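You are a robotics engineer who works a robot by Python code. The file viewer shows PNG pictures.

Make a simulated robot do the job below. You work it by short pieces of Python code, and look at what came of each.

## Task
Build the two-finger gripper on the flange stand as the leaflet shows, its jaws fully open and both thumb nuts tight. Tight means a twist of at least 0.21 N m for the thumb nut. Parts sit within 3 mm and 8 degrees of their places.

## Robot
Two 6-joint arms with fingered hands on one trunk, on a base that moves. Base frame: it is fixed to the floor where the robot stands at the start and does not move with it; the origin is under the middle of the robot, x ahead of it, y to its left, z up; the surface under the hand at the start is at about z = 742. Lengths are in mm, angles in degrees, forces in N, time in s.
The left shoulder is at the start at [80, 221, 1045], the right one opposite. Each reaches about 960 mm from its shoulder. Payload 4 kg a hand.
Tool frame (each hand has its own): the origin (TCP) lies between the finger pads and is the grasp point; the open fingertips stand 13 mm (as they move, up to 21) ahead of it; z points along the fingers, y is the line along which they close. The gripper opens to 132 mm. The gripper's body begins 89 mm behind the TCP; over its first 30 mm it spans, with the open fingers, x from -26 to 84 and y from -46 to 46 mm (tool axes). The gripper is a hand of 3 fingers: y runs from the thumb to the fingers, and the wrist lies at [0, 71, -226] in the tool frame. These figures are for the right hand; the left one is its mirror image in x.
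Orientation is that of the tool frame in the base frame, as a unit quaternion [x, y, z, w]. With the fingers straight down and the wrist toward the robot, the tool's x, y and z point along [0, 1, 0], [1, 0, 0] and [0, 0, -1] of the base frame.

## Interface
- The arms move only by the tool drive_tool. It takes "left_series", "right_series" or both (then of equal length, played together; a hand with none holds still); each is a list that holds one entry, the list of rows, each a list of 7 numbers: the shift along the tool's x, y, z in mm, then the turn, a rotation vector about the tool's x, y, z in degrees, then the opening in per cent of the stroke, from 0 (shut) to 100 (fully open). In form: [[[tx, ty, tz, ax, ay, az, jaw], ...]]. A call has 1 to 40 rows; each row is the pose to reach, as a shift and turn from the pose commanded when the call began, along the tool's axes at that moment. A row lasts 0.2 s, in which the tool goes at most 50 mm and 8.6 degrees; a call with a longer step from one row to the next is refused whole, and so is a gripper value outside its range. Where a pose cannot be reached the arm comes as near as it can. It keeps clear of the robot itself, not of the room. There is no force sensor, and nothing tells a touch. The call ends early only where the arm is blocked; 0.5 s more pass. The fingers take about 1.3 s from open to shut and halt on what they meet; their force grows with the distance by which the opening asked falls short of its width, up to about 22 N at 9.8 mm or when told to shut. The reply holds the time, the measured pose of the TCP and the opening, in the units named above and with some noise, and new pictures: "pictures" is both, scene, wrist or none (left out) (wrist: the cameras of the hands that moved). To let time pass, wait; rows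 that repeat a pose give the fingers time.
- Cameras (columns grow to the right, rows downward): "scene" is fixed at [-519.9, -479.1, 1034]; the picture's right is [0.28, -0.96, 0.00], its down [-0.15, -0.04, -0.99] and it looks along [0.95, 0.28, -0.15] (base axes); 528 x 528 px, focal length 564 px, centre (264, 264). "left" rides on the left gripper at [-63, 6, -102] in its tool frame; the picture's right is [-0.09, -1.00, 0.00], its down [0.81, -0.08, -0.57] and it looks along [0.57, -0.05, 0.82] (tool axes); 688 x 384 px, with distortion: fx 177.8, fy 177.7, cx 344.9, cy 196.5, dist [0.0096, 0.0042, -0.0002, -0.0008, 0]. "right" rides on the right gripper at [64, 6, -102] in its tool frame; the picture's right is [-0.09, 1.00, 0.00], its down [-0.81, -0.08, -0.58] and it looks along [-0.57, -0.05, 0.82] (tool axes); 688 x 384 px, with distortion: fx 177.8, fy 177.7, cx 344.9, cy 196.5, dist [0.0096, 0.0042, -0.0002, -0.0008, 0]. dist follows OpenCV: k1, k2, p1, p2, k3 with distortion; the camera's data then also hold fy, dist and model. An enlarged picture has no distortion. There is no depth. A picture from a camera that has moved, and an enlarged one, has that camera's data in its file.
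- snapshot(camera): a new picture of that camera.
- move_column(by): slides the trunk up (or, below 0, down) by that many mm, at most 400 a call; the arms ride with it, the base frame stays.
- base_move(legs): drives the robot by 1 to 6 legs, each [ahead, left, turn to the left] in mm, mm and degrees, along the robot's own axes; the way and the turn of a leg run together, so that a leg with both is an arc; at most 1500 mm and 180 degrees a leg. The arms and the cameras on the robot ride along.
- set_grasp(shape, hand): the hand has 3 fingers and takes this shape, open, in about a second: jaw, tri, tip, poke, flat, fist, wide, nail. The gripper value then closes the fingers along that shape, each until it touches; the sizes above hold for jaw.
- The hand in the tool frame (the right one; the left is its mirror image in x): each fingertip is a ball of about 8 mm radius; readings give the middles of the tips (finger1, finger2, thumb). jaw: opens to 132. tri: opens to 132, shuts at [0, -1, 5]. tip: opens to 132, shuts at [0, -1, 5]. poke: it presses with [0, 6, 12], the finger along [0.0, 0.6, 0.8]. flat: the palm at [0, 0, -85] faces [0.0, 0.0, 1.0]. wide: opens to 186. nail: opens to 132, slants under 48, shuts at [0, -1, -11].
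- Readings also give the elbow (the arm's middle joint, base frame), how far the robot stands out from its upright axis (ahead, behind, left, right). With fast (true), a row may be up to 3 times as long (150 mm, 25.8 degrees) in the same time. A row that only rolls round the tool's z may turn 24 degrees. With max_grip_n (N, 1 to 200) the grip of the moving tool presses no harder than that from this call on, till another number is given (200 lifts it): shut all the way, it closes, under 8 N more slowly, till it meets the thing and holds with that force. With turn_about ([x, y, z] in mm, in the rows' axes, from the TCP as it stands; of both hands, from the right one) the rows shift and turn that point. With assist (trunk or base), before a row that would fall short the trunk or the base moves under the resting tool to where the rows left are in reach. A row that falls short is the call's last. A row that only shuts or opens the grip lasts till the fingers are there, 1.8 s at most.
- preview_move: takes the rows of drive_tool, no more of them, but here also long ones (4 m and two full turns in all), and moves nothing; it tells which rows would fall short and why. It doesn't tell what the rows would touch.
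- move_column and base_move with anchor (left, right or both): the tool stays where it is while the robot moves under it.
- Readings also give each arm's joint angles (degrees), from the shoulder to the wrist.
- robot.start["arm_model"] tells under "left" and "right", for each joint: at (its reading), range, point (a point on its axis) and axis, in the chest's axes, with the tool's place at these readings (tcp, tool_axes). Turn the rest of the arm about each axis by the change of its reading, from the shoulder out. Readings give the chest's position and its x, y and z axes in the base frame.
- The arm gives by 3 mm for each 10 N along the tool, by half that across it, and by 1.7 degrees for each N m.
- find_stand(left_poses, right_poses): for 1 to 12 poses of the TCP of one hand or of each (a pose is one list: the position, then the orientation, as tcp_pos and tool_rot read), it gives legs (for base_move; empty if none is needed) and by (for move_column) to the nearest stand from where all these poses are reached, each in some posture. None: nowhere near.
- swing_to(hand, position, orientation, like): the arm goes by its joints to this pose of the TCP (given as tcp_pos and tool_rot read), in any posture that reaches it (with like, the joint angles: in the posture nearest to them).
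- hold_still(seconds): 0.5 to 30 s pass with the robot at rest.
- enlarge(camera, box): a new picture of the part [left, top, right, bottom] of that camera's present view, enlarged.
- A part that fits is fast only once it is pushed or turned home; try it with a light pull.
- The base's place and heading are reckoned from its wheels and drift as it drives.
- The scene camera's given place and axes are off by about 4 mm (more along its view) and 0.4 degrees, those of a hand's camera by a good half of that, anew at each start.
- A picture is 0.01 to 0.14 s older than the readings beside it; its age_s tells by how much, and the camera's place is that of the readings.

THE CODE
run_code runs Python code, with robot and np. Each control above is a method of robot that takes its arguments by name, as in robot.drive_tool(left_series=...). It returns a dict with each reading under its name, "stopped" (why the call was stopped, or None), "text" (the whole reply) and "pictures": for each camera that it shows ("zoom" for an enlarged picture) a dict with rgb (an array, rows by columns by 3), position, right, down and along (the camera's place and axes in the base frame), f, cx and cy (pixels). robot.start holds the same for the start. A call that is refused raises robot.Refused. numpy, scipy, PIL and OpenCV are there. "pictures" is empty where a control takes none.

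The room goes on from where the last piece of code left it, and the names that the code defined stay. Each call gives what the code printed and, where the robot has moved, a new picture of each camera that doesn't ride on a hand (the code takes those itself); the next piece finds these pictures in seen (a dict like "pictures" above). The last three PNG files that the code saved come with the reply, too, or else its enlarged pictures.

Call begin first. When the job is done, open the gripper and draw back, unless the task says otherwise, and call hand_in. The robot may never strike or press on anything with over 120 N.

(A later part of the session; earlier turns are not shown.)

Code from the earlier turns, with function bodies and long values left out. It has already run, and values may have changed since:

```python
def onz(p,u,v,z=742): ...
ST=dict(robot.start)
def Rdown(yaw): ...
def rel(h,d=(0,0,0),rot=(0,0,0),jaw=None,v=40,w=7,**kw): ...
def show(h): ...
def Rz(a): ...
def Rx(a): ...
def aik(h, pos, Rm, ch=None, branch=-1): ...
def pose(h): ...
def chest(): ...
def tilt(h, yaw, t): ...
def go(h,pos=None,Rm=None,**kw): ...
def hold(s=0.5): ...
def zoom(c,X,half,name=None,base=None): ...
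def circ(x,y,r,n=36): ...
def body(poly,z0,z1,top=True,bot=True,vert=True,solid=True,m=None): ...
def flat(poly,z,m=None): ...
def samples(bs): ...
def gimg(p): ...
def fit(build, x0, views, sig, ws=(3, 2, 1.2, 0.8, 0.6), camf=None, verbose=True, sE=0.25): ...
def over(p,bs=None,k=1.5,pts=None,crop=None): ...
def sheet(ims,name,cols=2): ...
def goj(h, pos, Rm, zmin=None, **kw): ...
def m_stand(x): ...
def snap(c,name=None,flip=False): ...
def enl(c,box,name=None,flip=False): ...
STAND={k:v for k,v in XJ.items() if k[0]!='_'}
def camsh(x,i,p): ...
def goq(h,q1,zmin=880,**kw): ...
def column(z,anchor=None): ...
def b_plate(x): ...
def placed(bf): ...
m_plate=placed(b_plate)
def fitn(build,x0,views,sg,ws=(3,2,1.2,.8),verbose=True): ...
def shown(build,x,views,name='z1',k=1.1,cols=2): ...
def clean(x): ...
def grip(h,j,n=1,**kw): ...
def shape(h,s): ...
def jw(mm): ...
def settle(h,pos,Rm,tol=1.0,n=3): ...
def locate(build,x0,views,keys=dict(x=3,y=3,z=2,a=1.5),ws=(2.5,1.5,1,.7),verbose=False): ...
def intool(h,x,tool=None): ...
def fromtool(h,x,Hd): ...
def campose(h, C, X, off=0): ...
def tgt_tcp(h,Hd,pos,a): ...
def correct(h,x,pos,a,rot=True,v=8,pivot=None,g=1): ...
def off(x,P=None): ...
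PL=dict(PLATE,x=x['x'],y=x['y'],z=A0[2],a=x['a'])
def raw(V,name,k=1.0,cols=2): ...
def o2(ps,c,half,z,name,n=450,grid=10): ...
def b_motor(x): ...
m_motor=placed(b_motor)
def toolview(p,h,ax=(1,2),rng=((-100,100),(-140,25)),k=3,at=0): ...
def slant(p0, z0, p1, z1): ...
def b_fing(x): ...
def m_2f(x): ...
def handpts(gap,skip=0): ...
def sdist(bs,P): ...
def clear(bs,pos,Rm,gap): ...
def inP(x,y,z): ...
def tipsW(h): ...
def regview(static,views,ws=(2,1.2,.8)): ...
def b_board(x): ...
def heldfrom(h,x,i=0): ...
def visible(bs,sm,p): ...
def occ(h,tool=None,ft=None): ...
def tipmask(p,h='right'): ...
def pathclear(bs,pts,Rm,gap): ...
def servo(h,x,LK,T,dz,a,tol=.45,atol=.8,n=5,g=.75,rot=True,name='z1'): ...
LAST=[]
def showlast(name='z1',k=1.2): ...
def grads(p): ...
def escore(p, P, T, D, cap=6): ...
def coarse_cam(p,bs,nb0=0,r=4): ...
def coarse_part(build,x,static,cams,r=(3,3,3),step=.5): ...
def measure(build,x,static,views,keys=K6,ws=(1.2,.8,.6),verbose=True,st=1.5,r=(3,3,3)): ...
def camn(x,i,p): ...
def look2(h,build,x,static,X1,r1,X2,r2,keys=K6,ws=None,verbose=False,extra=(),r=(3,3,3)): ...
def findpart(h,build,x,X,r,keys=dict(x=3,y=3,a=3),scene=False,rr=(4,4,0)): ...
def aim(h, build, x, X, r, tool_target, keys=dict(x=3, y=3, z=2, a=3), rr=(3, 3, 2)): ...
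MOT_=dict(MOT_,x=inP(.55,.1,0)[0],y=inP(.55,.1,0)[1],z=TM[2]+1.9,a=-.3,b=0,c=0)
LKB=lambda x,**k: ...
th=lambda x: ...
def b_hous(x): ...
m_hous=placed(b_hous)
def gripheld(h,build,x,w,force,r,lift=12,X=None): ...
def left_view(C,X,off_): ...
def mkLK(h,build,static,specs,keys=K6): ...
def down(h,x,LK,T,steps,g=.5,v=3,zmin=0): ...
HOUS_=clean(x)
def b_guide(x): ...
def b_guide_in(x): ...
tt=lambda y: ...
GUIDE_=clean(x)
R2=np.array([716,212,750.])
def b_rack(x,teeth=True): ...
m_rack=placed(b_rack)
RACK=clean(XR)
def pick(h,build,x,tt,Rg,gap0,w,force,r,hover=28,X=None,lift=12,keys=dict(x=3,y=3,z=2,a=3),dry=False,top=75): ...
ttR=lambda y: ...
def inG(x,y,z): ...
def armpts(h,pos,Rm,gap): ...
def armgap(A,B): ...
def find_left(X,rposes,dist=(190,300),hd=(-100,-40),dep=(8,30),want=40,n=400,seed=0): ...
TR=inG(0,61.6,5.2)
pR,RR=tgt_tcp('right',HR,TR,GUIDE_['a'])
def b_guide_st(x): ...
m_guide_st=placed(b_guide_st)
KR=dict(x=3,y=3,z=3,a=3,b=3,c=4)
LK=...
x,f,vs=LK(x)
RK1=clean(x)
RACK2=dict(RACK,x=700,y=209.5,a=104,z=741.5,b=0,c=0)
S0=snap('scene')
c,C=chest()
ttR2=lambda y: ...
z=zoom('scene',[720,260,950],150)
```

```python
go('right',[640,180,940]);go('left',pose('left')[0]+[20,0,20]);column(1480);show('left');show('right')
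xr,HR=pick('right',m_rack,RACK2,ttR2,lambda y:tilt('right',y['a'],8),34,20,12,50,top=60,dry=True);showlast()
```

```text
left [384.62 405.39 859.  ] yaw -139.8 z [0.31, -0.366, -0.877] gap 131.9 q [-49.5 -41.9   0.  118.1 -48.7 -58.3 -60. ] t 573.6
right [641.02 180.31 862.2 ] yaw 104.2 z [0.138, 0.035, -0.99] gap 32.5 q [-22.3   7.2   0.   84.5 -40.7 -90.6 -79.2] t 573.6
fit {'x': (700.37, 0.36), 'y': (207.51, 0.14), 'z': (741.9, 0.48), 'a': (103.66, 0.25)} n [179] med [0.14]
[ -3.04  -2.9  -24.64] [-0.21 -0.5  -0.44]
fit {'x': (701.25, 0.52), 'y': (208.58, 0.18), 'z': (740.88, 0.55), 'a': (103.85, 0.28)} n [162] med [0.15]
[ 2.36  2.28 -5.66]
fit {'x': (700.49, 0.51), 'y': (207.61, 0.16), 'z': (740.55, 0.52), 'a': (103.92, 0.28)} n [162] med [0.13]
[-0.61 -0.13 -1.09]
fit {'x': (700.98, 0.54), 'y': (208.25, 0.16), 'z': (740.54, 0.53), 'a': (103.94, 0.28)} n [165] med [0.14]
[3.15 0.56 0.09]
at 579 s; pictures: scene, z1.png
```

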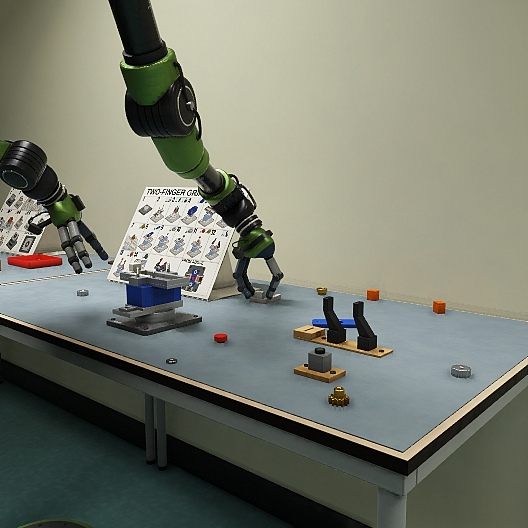

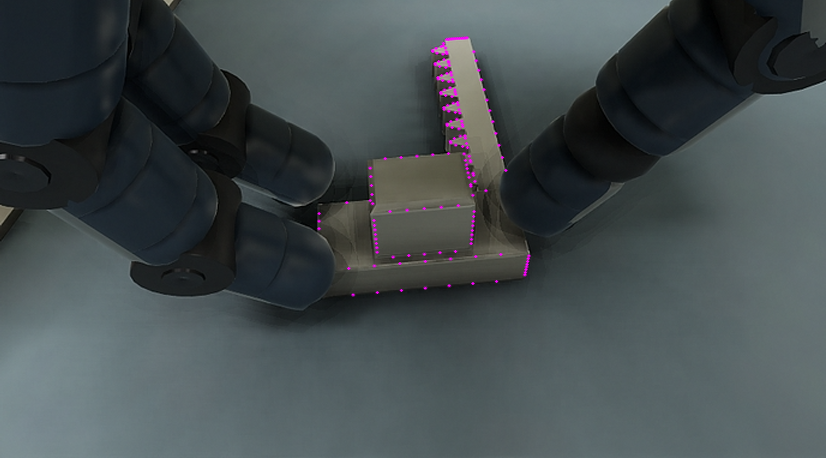

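```python
xr,d=aim('right',m_rack,xr,R2,50,ttR2);print(d)
rel('right',d*[.7,.7,1]+[0,0,1],v=3)
xr,HR=gripheld('right',m_rack,xr,20,12,50,X=np.array([xr['x']+15,xr['y'],760]));print(HR[0]);showlast()
```

```text
fit {'x': (702.54, 0.53), 'y': (207.54, 0.16), 'z': (740.07, 0.52), 'a': (102.6, 0.26)} n [159] med [0.13]
[ 1.32 -0.89 -0.78]
gap 18.8 [[12.1, 21.6, 6.1], [-11.9, 5.5, 1.7], [-0.2, -16.0, 3.1]]
fit {'x': (703.3, 0.99), 'y': (207.45, 0.39), 'z': (751.6, 1.14), 'a': (104.05, 0.33), 'b': (1.65, 1.31), 'c': (0.04, 0.59)} n [109] med [0.27]
[ 3.38  0.85 27.2 ]
at 584 s; pictures: scene, z1.png
```

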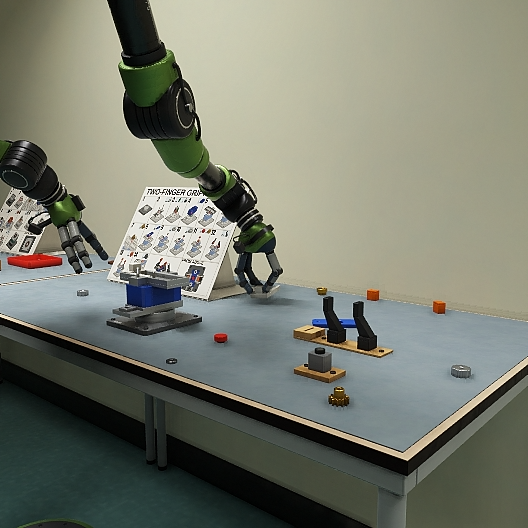

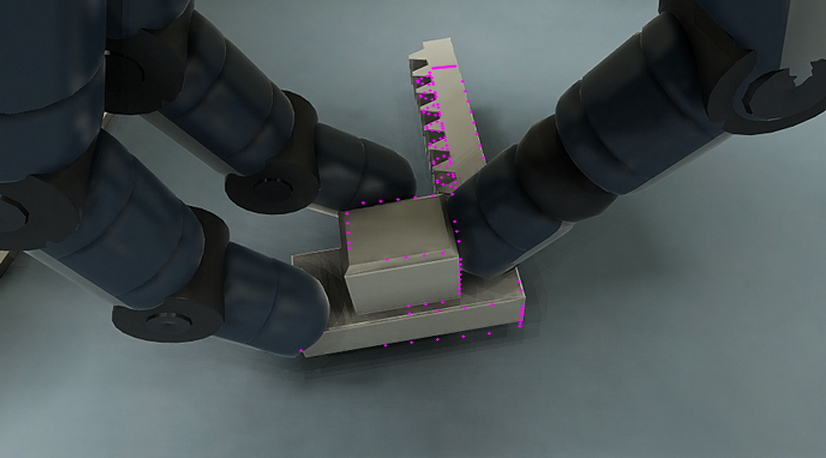

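```python
rel('right',[-40,-30,0],[0,0,32],v=8,w=5);print(ST['right_fingertips'])
rel('right',[0,0,-11],v=3)
z=zoom('scene',[665,180,760],50)
grip('right',jw(40),2);rel('right',[0,0,70],v=15)
v=zoom('right',[675,190,750],60);raw([z,v],'z1',1.2);o2([v],[675,190],60,751,'z2',n=600)
```

```text
[[11.9, 18.2, 5.5], [-11.5, 1.0, 2.1], [-0.1, -11.8, 2.1]]
at 591 s; pictures: scene, z1.png, z2.png
```

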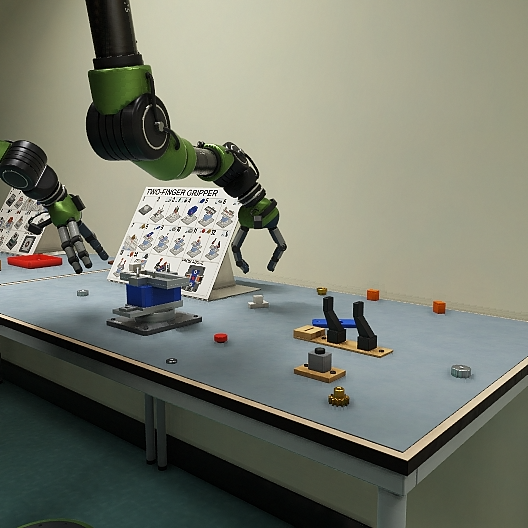

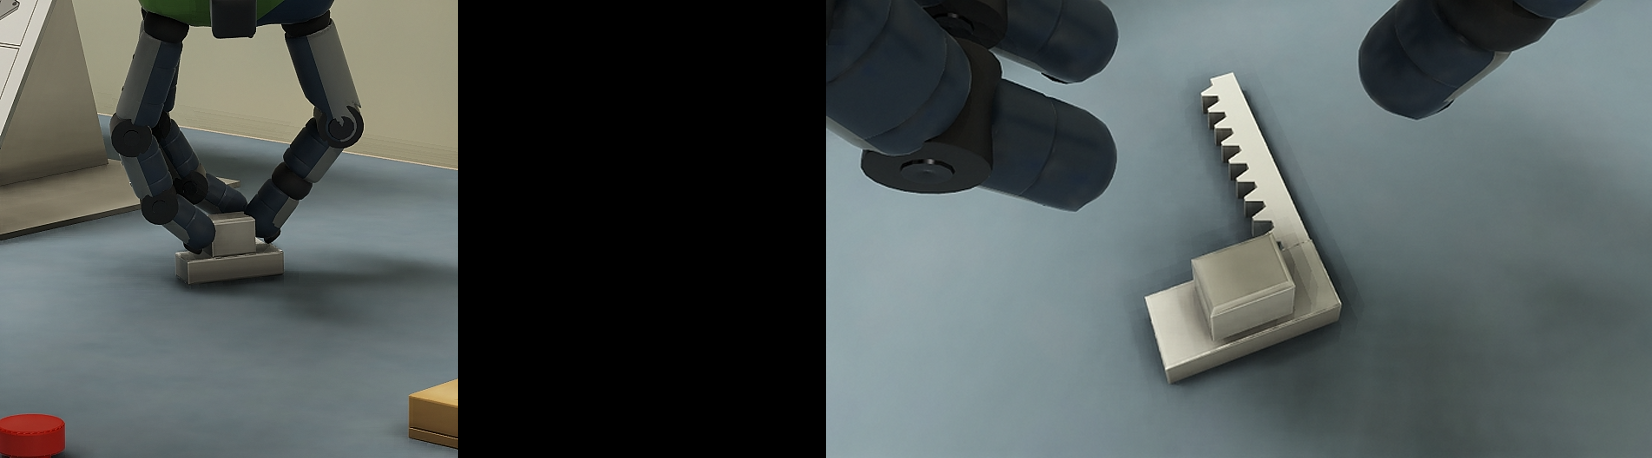

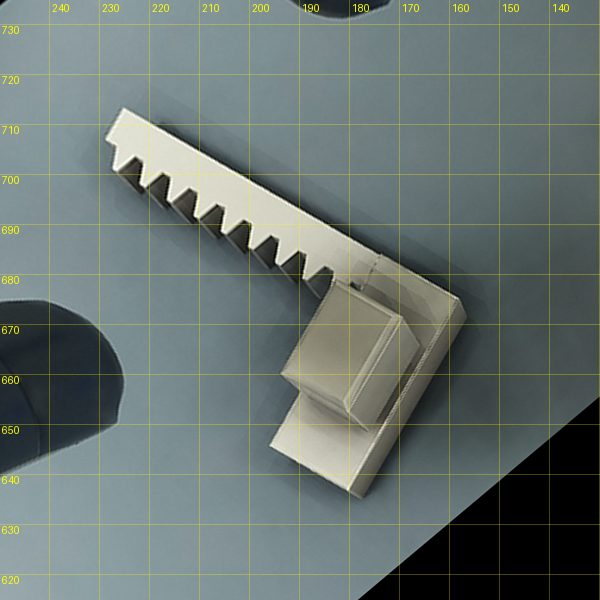

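```python
RACK2=fit(m_rack,coarse_part(m_rack,dict(RACK2,x=660,y=177,a=150),[],[v],(3,3,0)),[v],dict(x=3,y=3,a=3))
go('right',[600,60,930],tilt('right',120,8));goj('right',[620,60,930],Rdown(-130),zmin=860)
xr,HR=pick('right',m_rack,RACK2,ttR,lambda y:Rdown(y['a']+90),28,14,12,45);print(HR[0]);showlast()
```

```text
fit {'x': (660.09, 0.14), 'y': (176.59, 0.15), 'a': (150.07, 0.23)} n [214] med [0.16]
goj box [599.   3. 929.] [727.  97. 990.] tilt 63
fit {'x': (660.19, 0.15), 'y': (177.57, 0.23), 'z': (740.37, 0.47), 'a': (149.72, 0.22)} n [214] med [0.17]
[ -0.22   2.36 -29.73] [ 0.11 -0.01 -0.37]
fit {'x': (659.96, 0.15), 'y': (178.1, 0.21), 'z': (741.74, 0.39), 'a': (149.7, 0.22)} n [217] med [0.16]
[-0.25 -1.96 -4.26]
fit {'x': (658.88, 0.14), 'y': (177.2, 0.21), 'z': (741.37, 0.36), 'a': (149.62, 0.22)} n [209] med [0.11]
[-1.65  0.06 -0.13]
fit {'x': (661.06, 0.14), 'y': (178.34, 0.21), 'z': (741.78, 0.37), 'a': (149.66, 0.22)} n [208] med [0.1]
[ 1.65  0.4  -1.22]
gap 11.5 [[12.1, 13.4, 5.5], [-12.1, 13.5, 5.1], [-0.3, -13.0, 2.7]]
fit {'x': (660.58, 0.24), 'y': (179.19, 0.42), 'z': (754.04, 0.76), 'a': (152.22, 0.34), 'b': (0.28, 0.74), 'c': (-0.75, 0.62)} n [193] med [0.11]
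[-0.26 -1.07 23.76]
at 613 s; pictures: scene, z1.png
```

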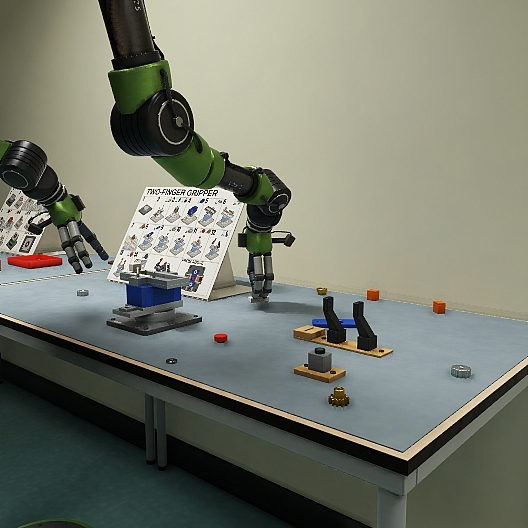

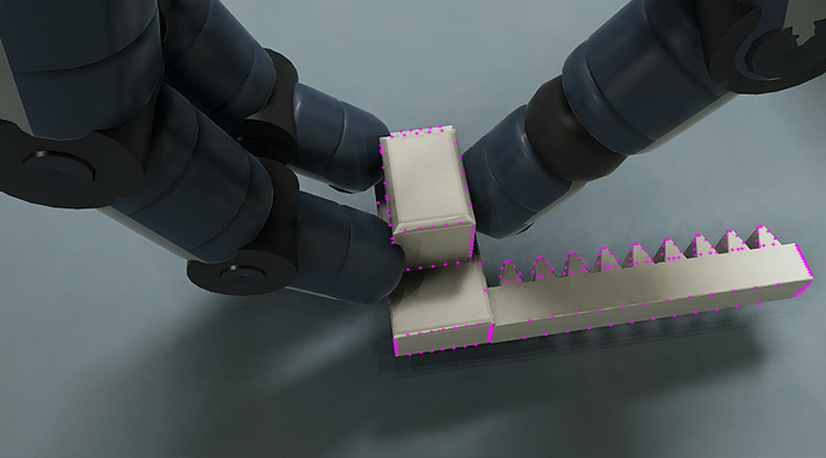

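```python
go('right',[640,150,860],v=20);column(1583)
left_view([300,440,930],inG(0,0,20),-8)
TR2=inG(0,-61.7,6.4);TR20=inG(-.1,-60.3,6.4);A2=GUIDE_['a']+180
pR,RR=tgt_tcp('right',HR,TR20,A2);go('right',pR+[30,-20,75],RR,v=25);go('right',pR+[0,0,45],RR,v=15);print(settle('right',pR+[0,0,26],RR))
ST_=m_stand(STAND)+m_plate(PL)+m_hous(HOUS_)+m_motor(MOT_)[3:]+m_guide_st(GUIDE_)+m_rack(RK1)
LK=mkLK('right',m_rack,ST_,[('right',lambda o:o+[5,25,0],55),('scene',inG(0,-15,15),70),('left',inG(0,-15,15),55)],keys=KR)
x=fromtool('right',xr,HR)
x,f,vs=LK(x,verbose=True);print(off(x,TR20))
x=servo('right',x,LK,TR20,12.5,A2,tol=.55,atol=.7,n=4);showlast(k=1.1)
```

```text
left [356.31 356.16 869.7 ] yaw -149.3 z [0.228, -0.384, -0.895] gap 131.9 q [-66.5 -33.3   0.   99.2 -52.7 -58.5 -47.3] t 617.5
(array([ 0.28, -0.59,  0.21]), array([ 0.1 , -0.03,  0.01]))
fit {'x': (417.32, 0.18), 'y': (182.35, 0.16), 'z': (856.16, 0.16), 'a': (180.74, 0.2), 'b': (-1.13, 0.41), 'c': (-0.46, 0.19)} n [590, 833, 628] med [0.18, 0.16, 0.14]
  cam shifts [array([-0.88, -1.96, -1.34]), array([ 0.2 ,  0.3 , -0.25]), array([-1.85,  0.24, -0.4 ])]
(array([ 0.53, -0.45, 25.22]), array([180.74,  -1.13,  -0.46]))
servo [ 2.01  2.08 12.16] [180.56  -0.47  -0.17]
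servo [-0.95 -0.26 11.73] [180.06  -0.28  -0.19]
servo [-0.16 -1.2  13.12] [179.53  -0.16   0.2 ]
servo [-0.33 -1.38 13.36] [179.53  -0.05   0.22]
at 626 s; pictures: scene, z1.png
```

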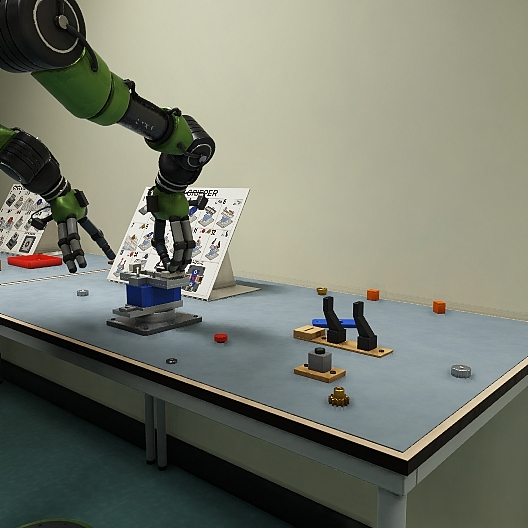

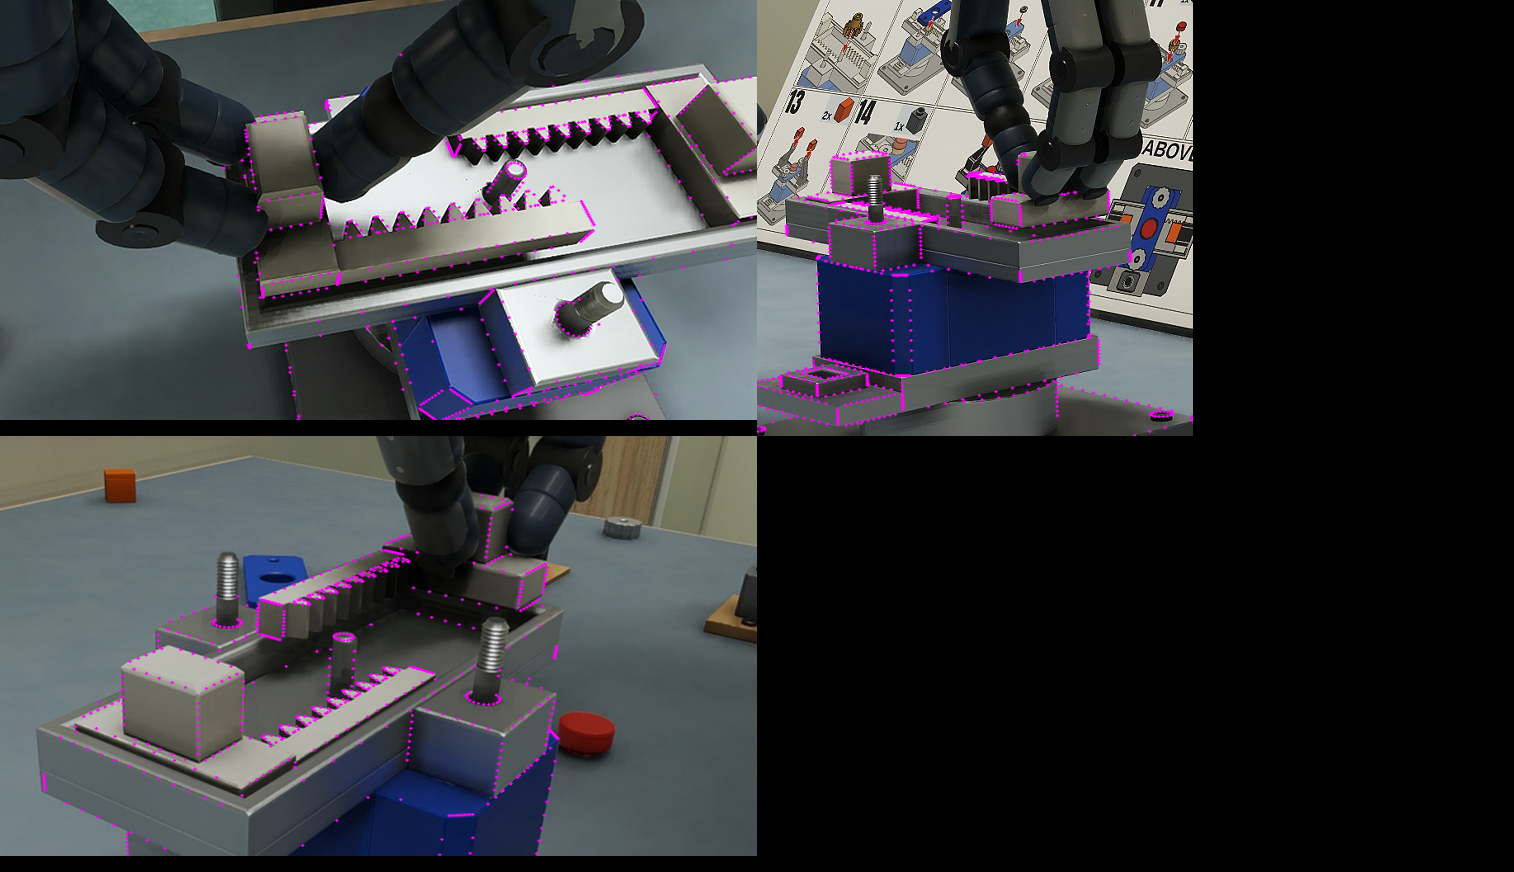

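```python
x=down('right',x,LK,TR20,[3],g=.9);x=down('right',x,LK,TR20,[4,4,2.5]);showlast(k=1.0)
```

```text
down 3 [ 0.83  1.77 10.72] [179.68   0.03   0.25] tcp [415.83 183.48 866.  ] gap 10.5
down 4 [1.   0.75 6.04] [180.05   0.68   0.17] tcp [416.69 183.76 860.6 ] gap 10.6
down 4 [0.62 1.03 2.33] [179.95   0.79   0.26] tcp [417.08 184.59 857.7 ] gap 10.6
down 2.5 [0.12 0.82 0.45] [179.85   0.5    0.23] tcp [416.24 183.56 855.2 ] gap 10.6
at 629 s; pictures: scene, z1.png
```

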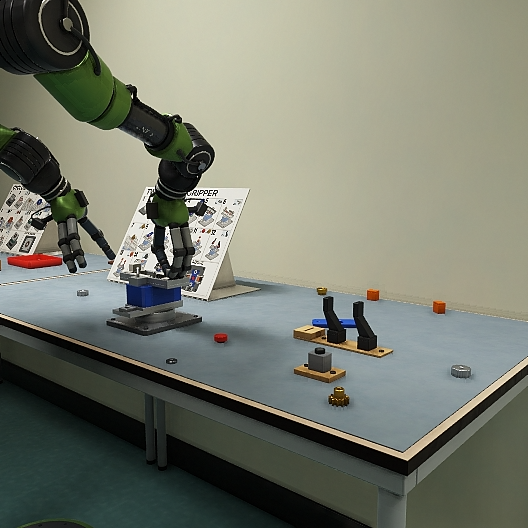

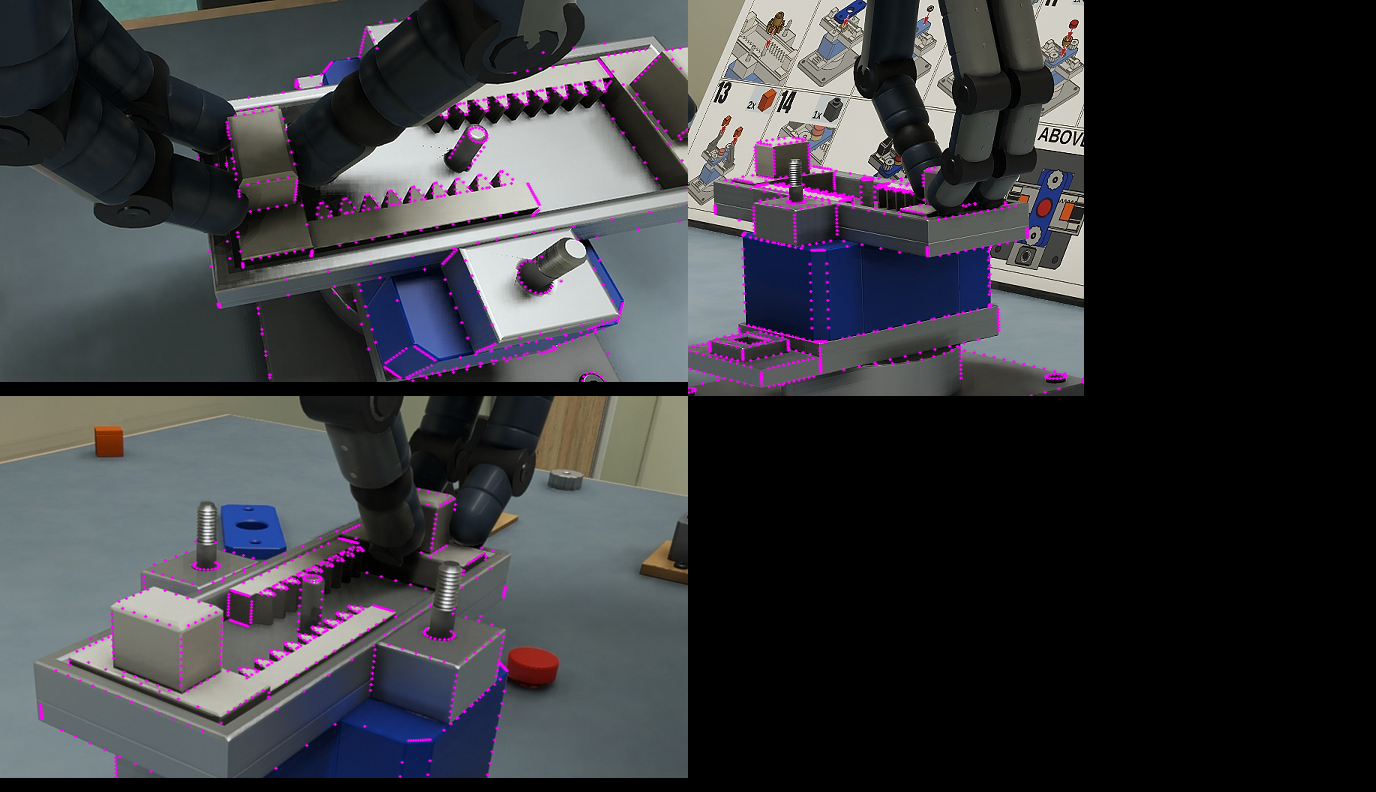

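```python
rel('right',[0,-3.8,0.7],v=1.5)
grip('right',jw(26),2);rel('right',[0,0,28],v=8)
x,f,vs=LK(dict(x,y=x['y']-2));print(off(x,TR2));showlast('z2',k=.9);RK2=clean(x)
go('right',pose('right')[0]+[20,-40,60],jaw=100)
PC=np.array([322,-264,752.]);VPi=[]
go('right',[420,-100,930],Rdown(-120))
print([ (y,round(aik('right',[322,-264,770],Rdown(y))[1]),round(aik('right',[322,-264,860],Rdown(y))[1])) for y in range(-180,180,30)])
```

```text
(array([-0.1 , -0.14, -0.13]), array([179.77,  -0.14,   0.07]))
[(-180, 26, 26), (-150, 27, 24), (-120, 27, 11), (-90, -23, 3), (-60, -24, 2), (-30, 21, 7), (0, 36, 18), (30, 47, 34), (60, 47, 47), (90, 42, 31), (120, 21, 11), (150, 29, 29)]
at 636 s; pictures: scene, z2.png
```

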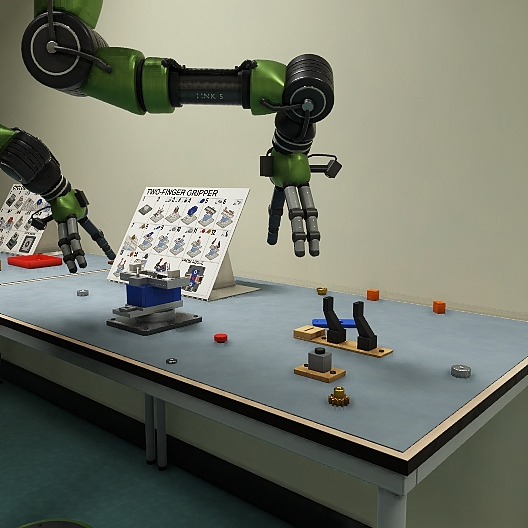

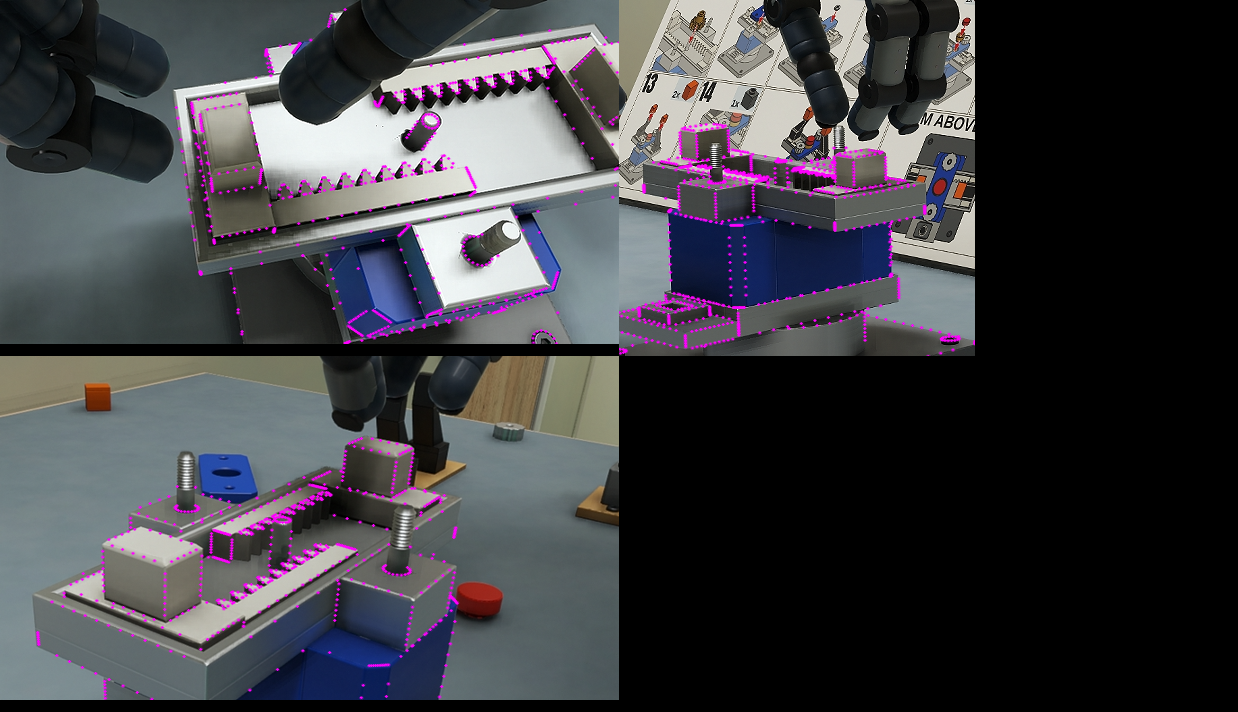

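```python
go('right',[340,-250,850],Rdown(-150));hold(.5);VPi.append(zoom('right',PC,25))
go('right',[300,-255,820],Rdown(-165));hold(.5);VPi.append(zoom('right',PC,25))
VPi.append(zoom('scene',PC,25));raw(VPi,'z1',1.1);o2(VPi[:2],PC[:2],25,751,'z2',n=600,grid=5)
```

```text
at 640 s; pictures: scene, z1.png, z2.png
```

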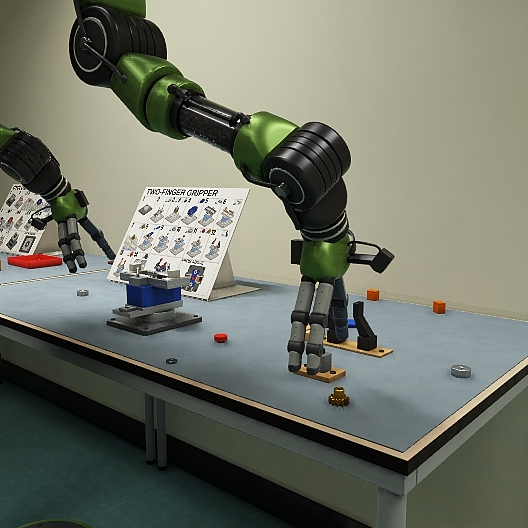

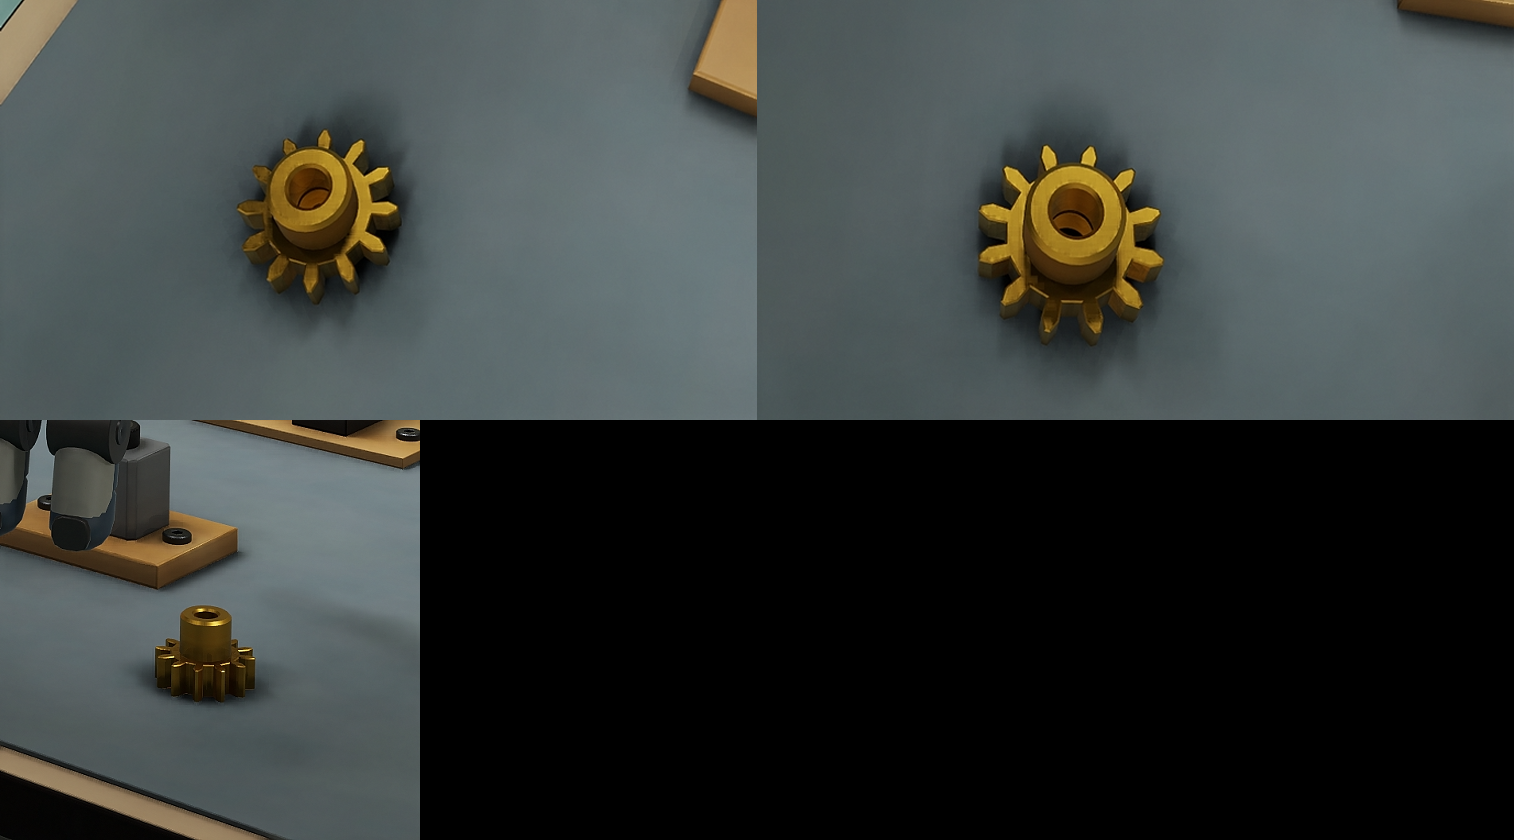

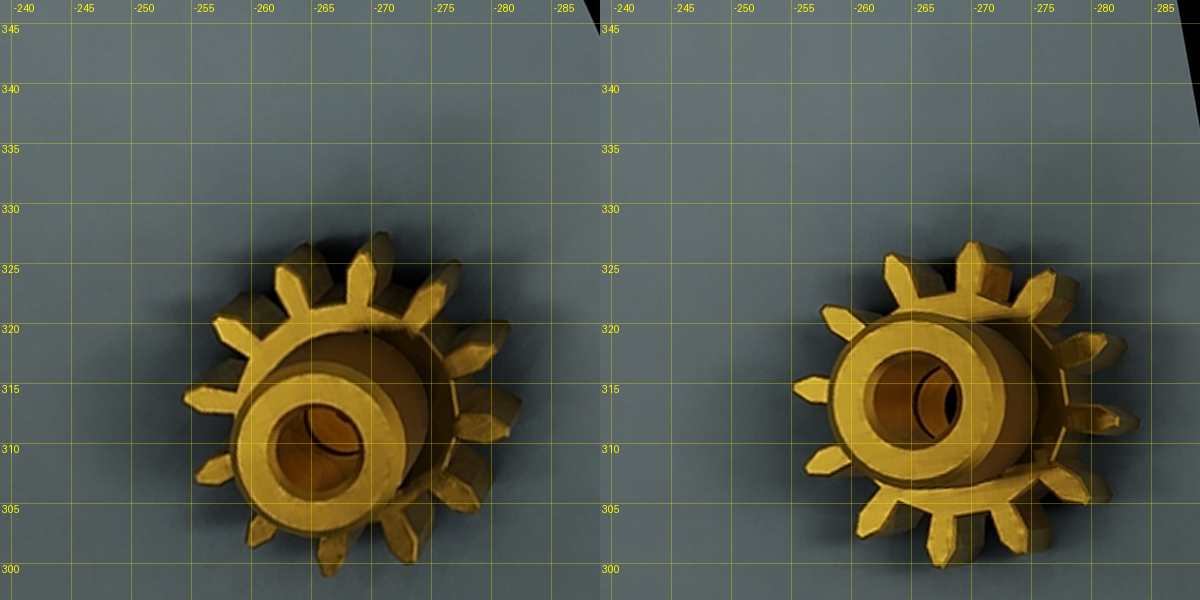

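```python
def b_pin(x):
    b=[body(circ(0,0,x['rr'],24),0,x['g'],vert=False,bot=False,top=False),body(circ(0,0,x['r'],32),x['g'],x['h']-.7,top=False,bot=True),flat(circ(0,0,x['r']-.8,24),x['h']),flat(circ(0,0,x['rb'],20),x['h'])]
    P=np.array([[x['rr'],-.85],[11.9,-1.15],[x['rt'],-.3],[x['rt'],.3],[11.9,1.15],[x['rr'],.85]])
    for k in range(12): b.append(body(P@Rz(30*k)[:2,:2].T,0,x['g'],bot=False,vert=False,m=1))
    return b
m_pin=placed(b_pin)
x=dict(x=313,y=-268.4,z=741.5,a=-6,rr=9.3,g=9.5,r=7,h=21,rb=3.8,rt=13.7)
XPi=fitn(m_pin,x,VPi,dict(x=2,y=2,z=1,a=3,g=1,r=.3,h=2,rb=.4,rt=.4),ws=(1.5,1,.6));shown(m_pin,XPi,VPi,'z1',1.1);PIN=clean(XPi)
```

```text
fit {'x': (312.93, 0.44), 'y': (-268.25, 0.49), 'z': (741.51, 0.88), 'a': (-5.99, 0.48), 'g': (9.46, 0.82), 'r': (6.96, 0.08), 'h': (21.19, 0.83), 'rb': (3.86, 0.12), 'rt': (13.57, 0.18)} n [137, 140, 117] med [0.06, 0.05, 0.1]
at 640 s; pictures: z1.png
```

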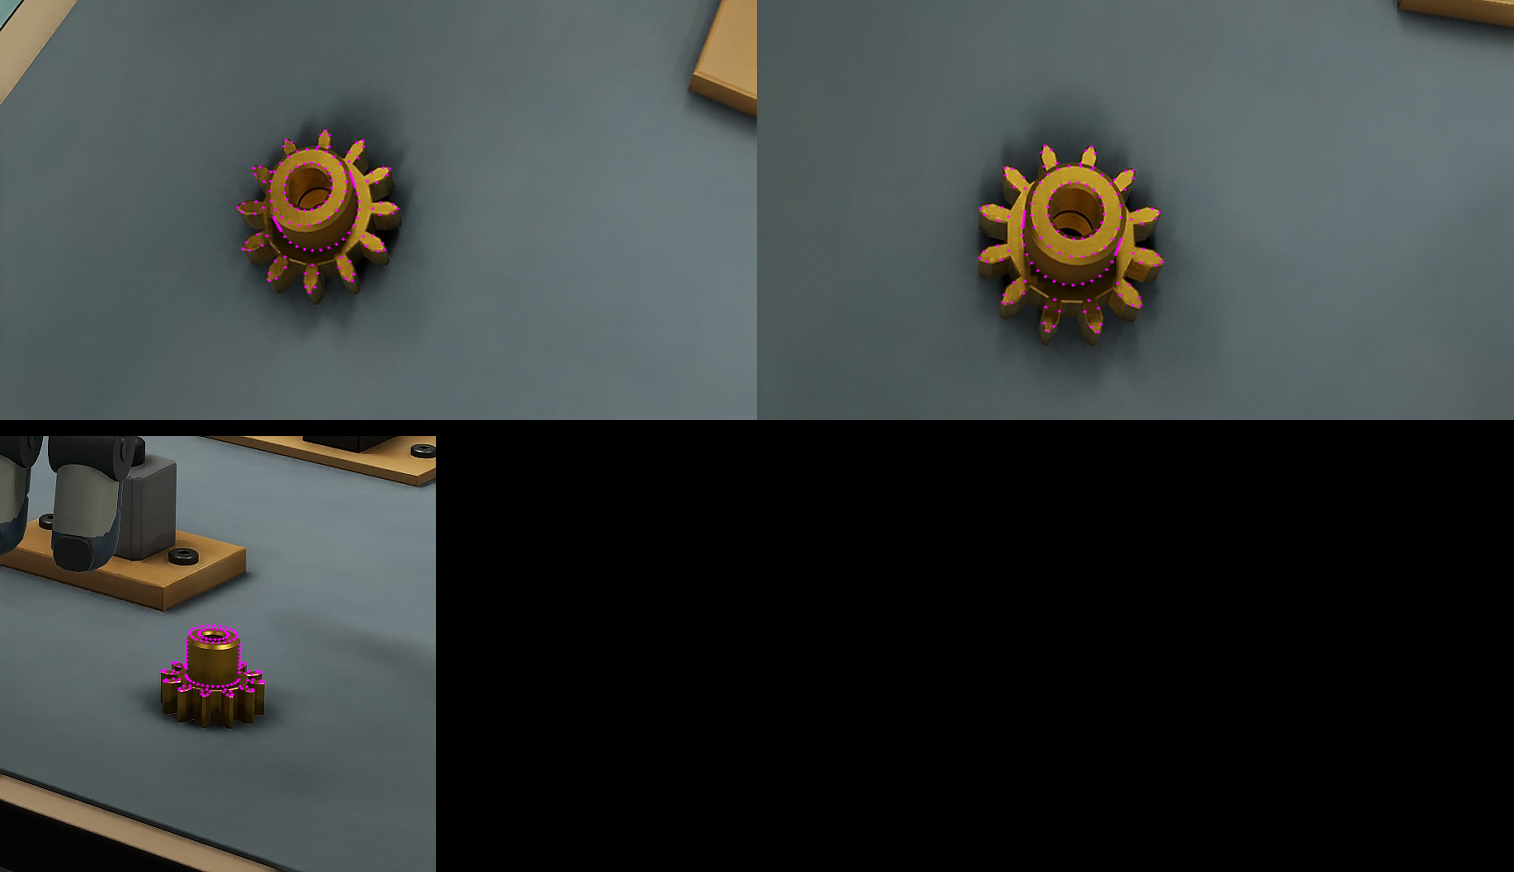

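```python
Rg=Rdown(-156)@Rx(-3)
ttP=lambda y: np.array([y['x'],y['y'],y['z']+22.6])-Rdown(-156)[:,1]*3
xp,_=pick('right',m_pin,PIN,ttP,lambda y:Rg,24,14,6,25,keys=dict(x=3,y=3,z=.8,a=3),dry=True,top=60,hover=22)
xp,d=aim('right',m_pin,xp,PC,25,ttP,dict(x=3,y=3,z=.8,a=3));print(d,tipsW('right')-[xp['x'],xp['y'],xp['z']])
sheet([over(LAST[2][0],m_pin(xp),k=1.2),over(zoom('scene',PC+[-9,-4,10],25),k=.87)],'z1')
```

```text
fit {'x': (313.24, 0.18), 'y': (-268.06, 0.31), 'z': (741.28, 0.71), 'a': (-5.89, 0.74)} n [131] med [0.07]
[  1.18   1.83 -24.12] [ 0.42 -0.34 -0.04]
fit {'x': (313.15, 0.21), 'y': (-266.55, 0.36), 'z': (741.25, 0.69), 'a': (-5.69, 0.9)} n [116] med [0.07]
[-4.18  1.41 -6.45]
fit {'x': (314.64, 0.2), 'y': (-267.17, 0.36), 'z': (741.15, 0.68), 'a': (-5.81, 0.9)} n [121] med [0.07]
[ 0.01 -0.08  1.05]
fit {'x': (314.6, 0.2), 'y': (-267.12, 0.35), 'z': (741.06, 0.67), 'a': (-5.98, 0.89)} n [120] med [0.08]
[-0.03 -0.03  0.96] [[-10.55 -17.82  17.55]
 [-19.84   3.98  17.42]
 [ 22.26   9.73  16.25]]
at 645 s; pictures: scene, z1.png
```

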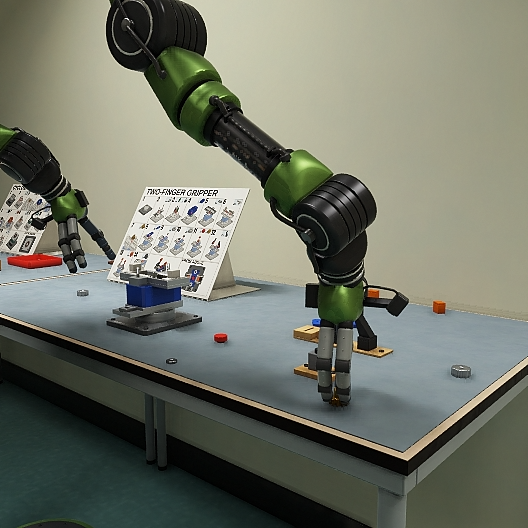

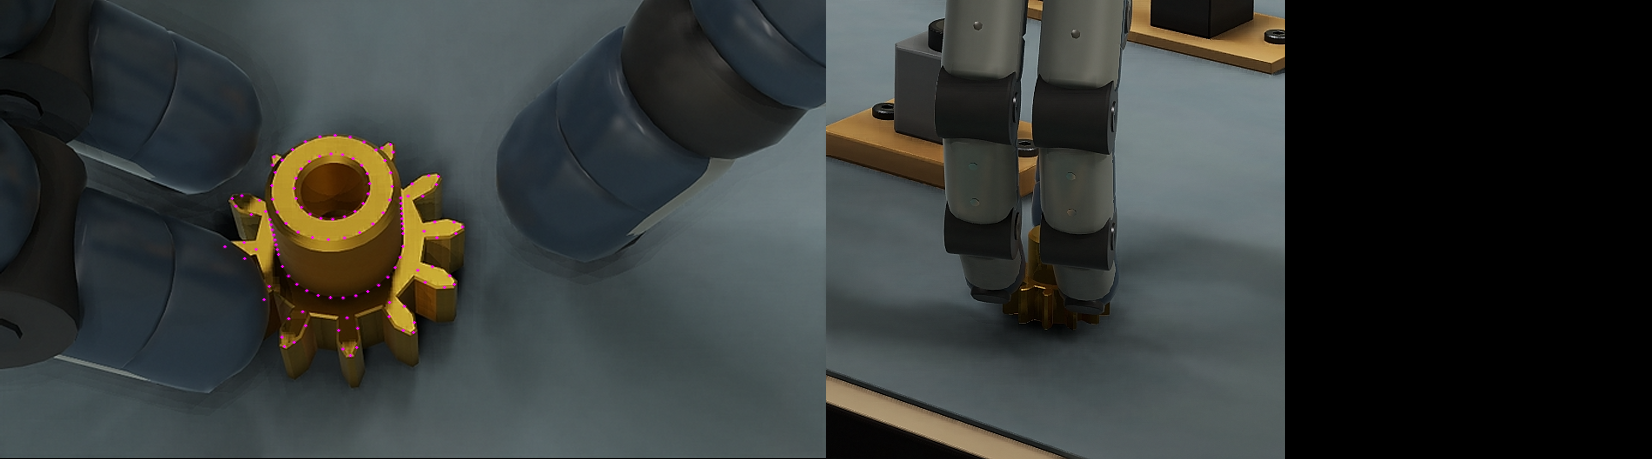

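```python
rel('right',[0,0,1.2],v=2)
grip('right',0,3,max_grip_n=7);print(ST['right_finger_gap'],ST['right_fingertips'])
rel('right',[0,0,12],v=4);hold(.5)
vs=[tipmask(zoom('right',PC+[-9,-4,15],25)),tipmask(zoom('scene',PC+[-9,-4,15],25))]
y=coarse_part(m_pin,dict(xp,z=xp['z']+11.5,b=0,c=0),[],vs[:1],(2,2,1));y=fit(m_pin,y,vs[:1],dict(x=3,y=3,z=1,a=5,b=3,c=3),ws=(1.5,1,.6));xp=y;HP=intool('right',xp);print(HP[0],ST['right_fingertips'])
sheet([over(vs[0],m_pin(xp),k=1.2),over(vs[1],k=.87)],'z1')
```

```text
5.5 [[11.7, 13.4, 4.1], [-11.5, 10.7, 6.0], [0.3, -9.1, 4.4]]
fit {'x': (312.93, 0.64), 'y': (-266.04, 0.83), 'z': (751.64, 0.92), 'a': (-4.57, 2.29), 'b': (-0.56, 1.77), 'c': (-0.14, 1.97)} n [63] med [0.09]
[-0.35  2.56 25.12] [[11.7, 13.4, 4.1], [-12.0, 10.7, 6.2], [0.3, -9.1, 4.4]]
at 649 s; pictures: scene, z1.png
```

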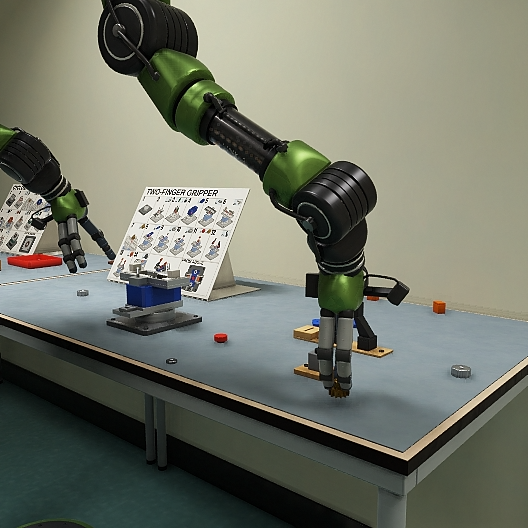

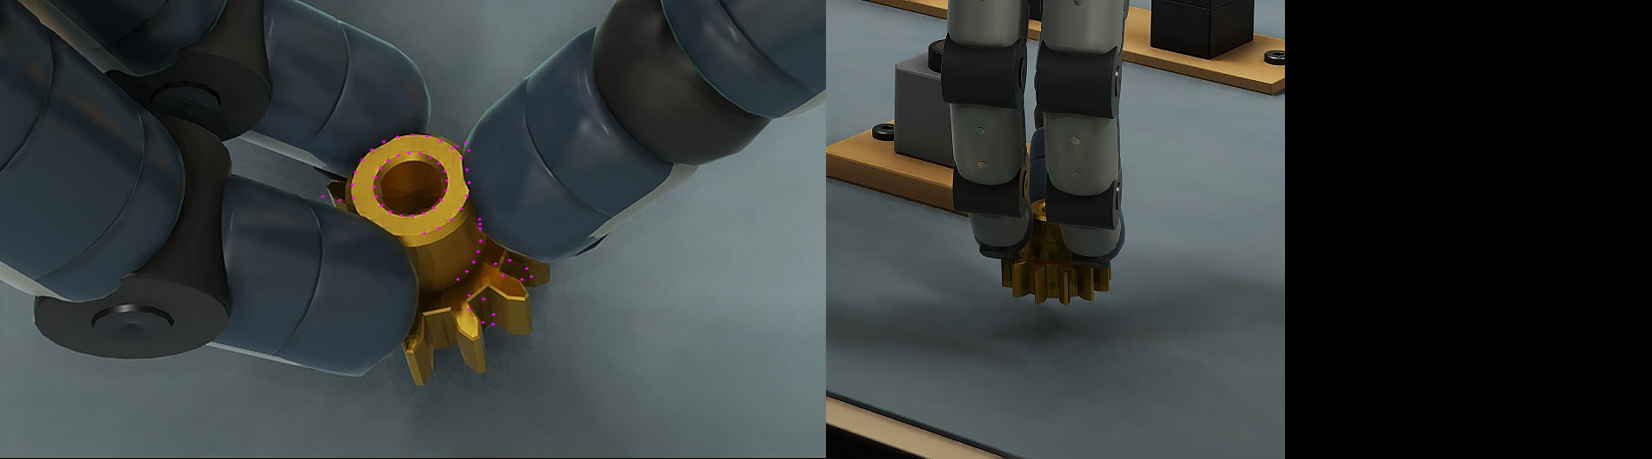

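```python
def b_pin(x):
    b=[body(circ(0,0,x['rr'],24),0,x['g'],vert=False,bot=False,top=False),body(circ(0,0,x['r'],32),x['g'],x['h']-.7,top=False,bot=True),flat(circ(0,0,x['r']-.8,24),x['h']),flat(circ(0,0,x['rb'],20),x['h'])]
    P=np.array([[x['rr'],-.85],[11.9,-1.15],[x['rt'],-.3],[x['rt'],.3],[11.9,1.15],[x['rr'],.85]]);Tp=np.array([[12.6,-.5],[x['rt'],0],[12.6,.5]])
    for k in range(12):
        Q=Rz(30*k)[:2,:2].T;b.append(body(P@Q,0,x['g'],bot=True,vert=False,m=1))
        b.append(body(circ(*(np.array([12.6,0])@Q),.95,14),0,x['g'],top=False,bot=False,solid=False))
    return b
m_pin=placed(b_pin)
def search(build,x,static,cams,grid):
    import itertools;best=[]
    for vals in itertools.product(*grid.values()):
        y=dict(x);y.update({k:x[k]+v for k,v in zip(grid,vals)});hb=build(y);bs=hb+static;sm=samples(bs);sc=0;n=0
        D=np.stack(np.meshgrid(*[[-.4,0,.4]]*3),-1).reshape(-1,3)
        for p in cams:
            v=visible(bs,sm,p)&(sm[5]<len(hb));sc=sc+escore(p,sm[0][v],sm[1][v],D);n+=v.sum()
        best.append((sc.max()/n,vals,y))
    best.sort(key=lambda t:-t[0]);print([(round(b[0],2),b[1]) for b in best[:4]],round(best[-1][0],2));return best[0][2]
y=search(m_pin,xp,[],vs[:1],dict(a=range(-14,16,2)));y=fit(m_pin,y,vs[:1],dict(x=3,y=3,z=1,a=5,b=3,c=3),ws=(1,.6));xp=y;HP=intool('right',xp)
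sheet([over(vs[0],m_pin(xp),k=1.2)],'z2')
go('right',[330,-240,900],v=20);go('right',[430,100,940],Rdown(-110)@Rx(-3),v=30)
TP=inG(0,0,6.3);TP[:2]=(TP[:2]+np.array([MOT_['x'],MOT_['y']]))/2
AP=GUIDE_['a']-2.6+30*round((xp['a']+66)/30);print(AP)
pP,RP=tgt_tcp('right',HP,TP,AP);print(RP[:,1],RP[:,2])
go('right',pP+[0,0,60],RP,v=25);print(settle('right',pP+[0,0,26],RP))
ST_=m_stand(STAND)+m_plate(PL)+m_hous(HOUS_)+m_motor(MOT_)[3:]+m_guide_st(GUIDE_)+m_rack(RK1)+m_rack(RK2)
KP=dict(x=3,y=3,z=3,a=4,b=3,c=3)
LK=mkLK('right',m_pin,ST_,[('right',inG(5,0,22),40),('scene',inG(0,0,20),45),('left',inG(0,0,22),40)],keys=KP)
x,f,vs=LK(fromtool('right',xp,HP),verbose=True);print(off(x,TP));showlast(k=1.15)
```

```text
[(np.float64(1.75), (-8,)), (np.float64(1.7), (-10,)), (np.float64(1.61), (-6,)), (np.float64(1.56), (-12,))] 1.16
fit {'x': (313.43, 0.41), 'y': (-266.41, 0.6), 'z': (751.83, 0.87), 'a': (-14.03, 1.85), 'b': (-1.85, 1.24), 'c': (-0.46, 1.55)} n [97] med [0.09]
right hand would fall short: row 8, 9 (row 8: the arm would meet the robot's body; short by 42.0 mm and 5.0 degrees; another posture of the arm reaches the last pose; with assist the robot looks for a place from which the rows are in reach)
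Traceback (most recent call last):
  File "code119", line 21, in <module>
    go('right',[330,-240,900],v=20);go('right',[430,100,940],Rdown(-110)@Rx(-3),v=30)
                                    ~~^^^^^^^^^^^^^^^^^^^^^^^^^^^^^^^^^^^^^^^^^^^^^^^
  File "code16", line 13, in go
    if not okp(h,pos,Rm): raise Exception('preview bad')
                          ^^^^^^^^^^^^^^^^^^^^^^^^^^^^^^
Exception: preview bad
at 651 s; pictures: scene, z2.png
```

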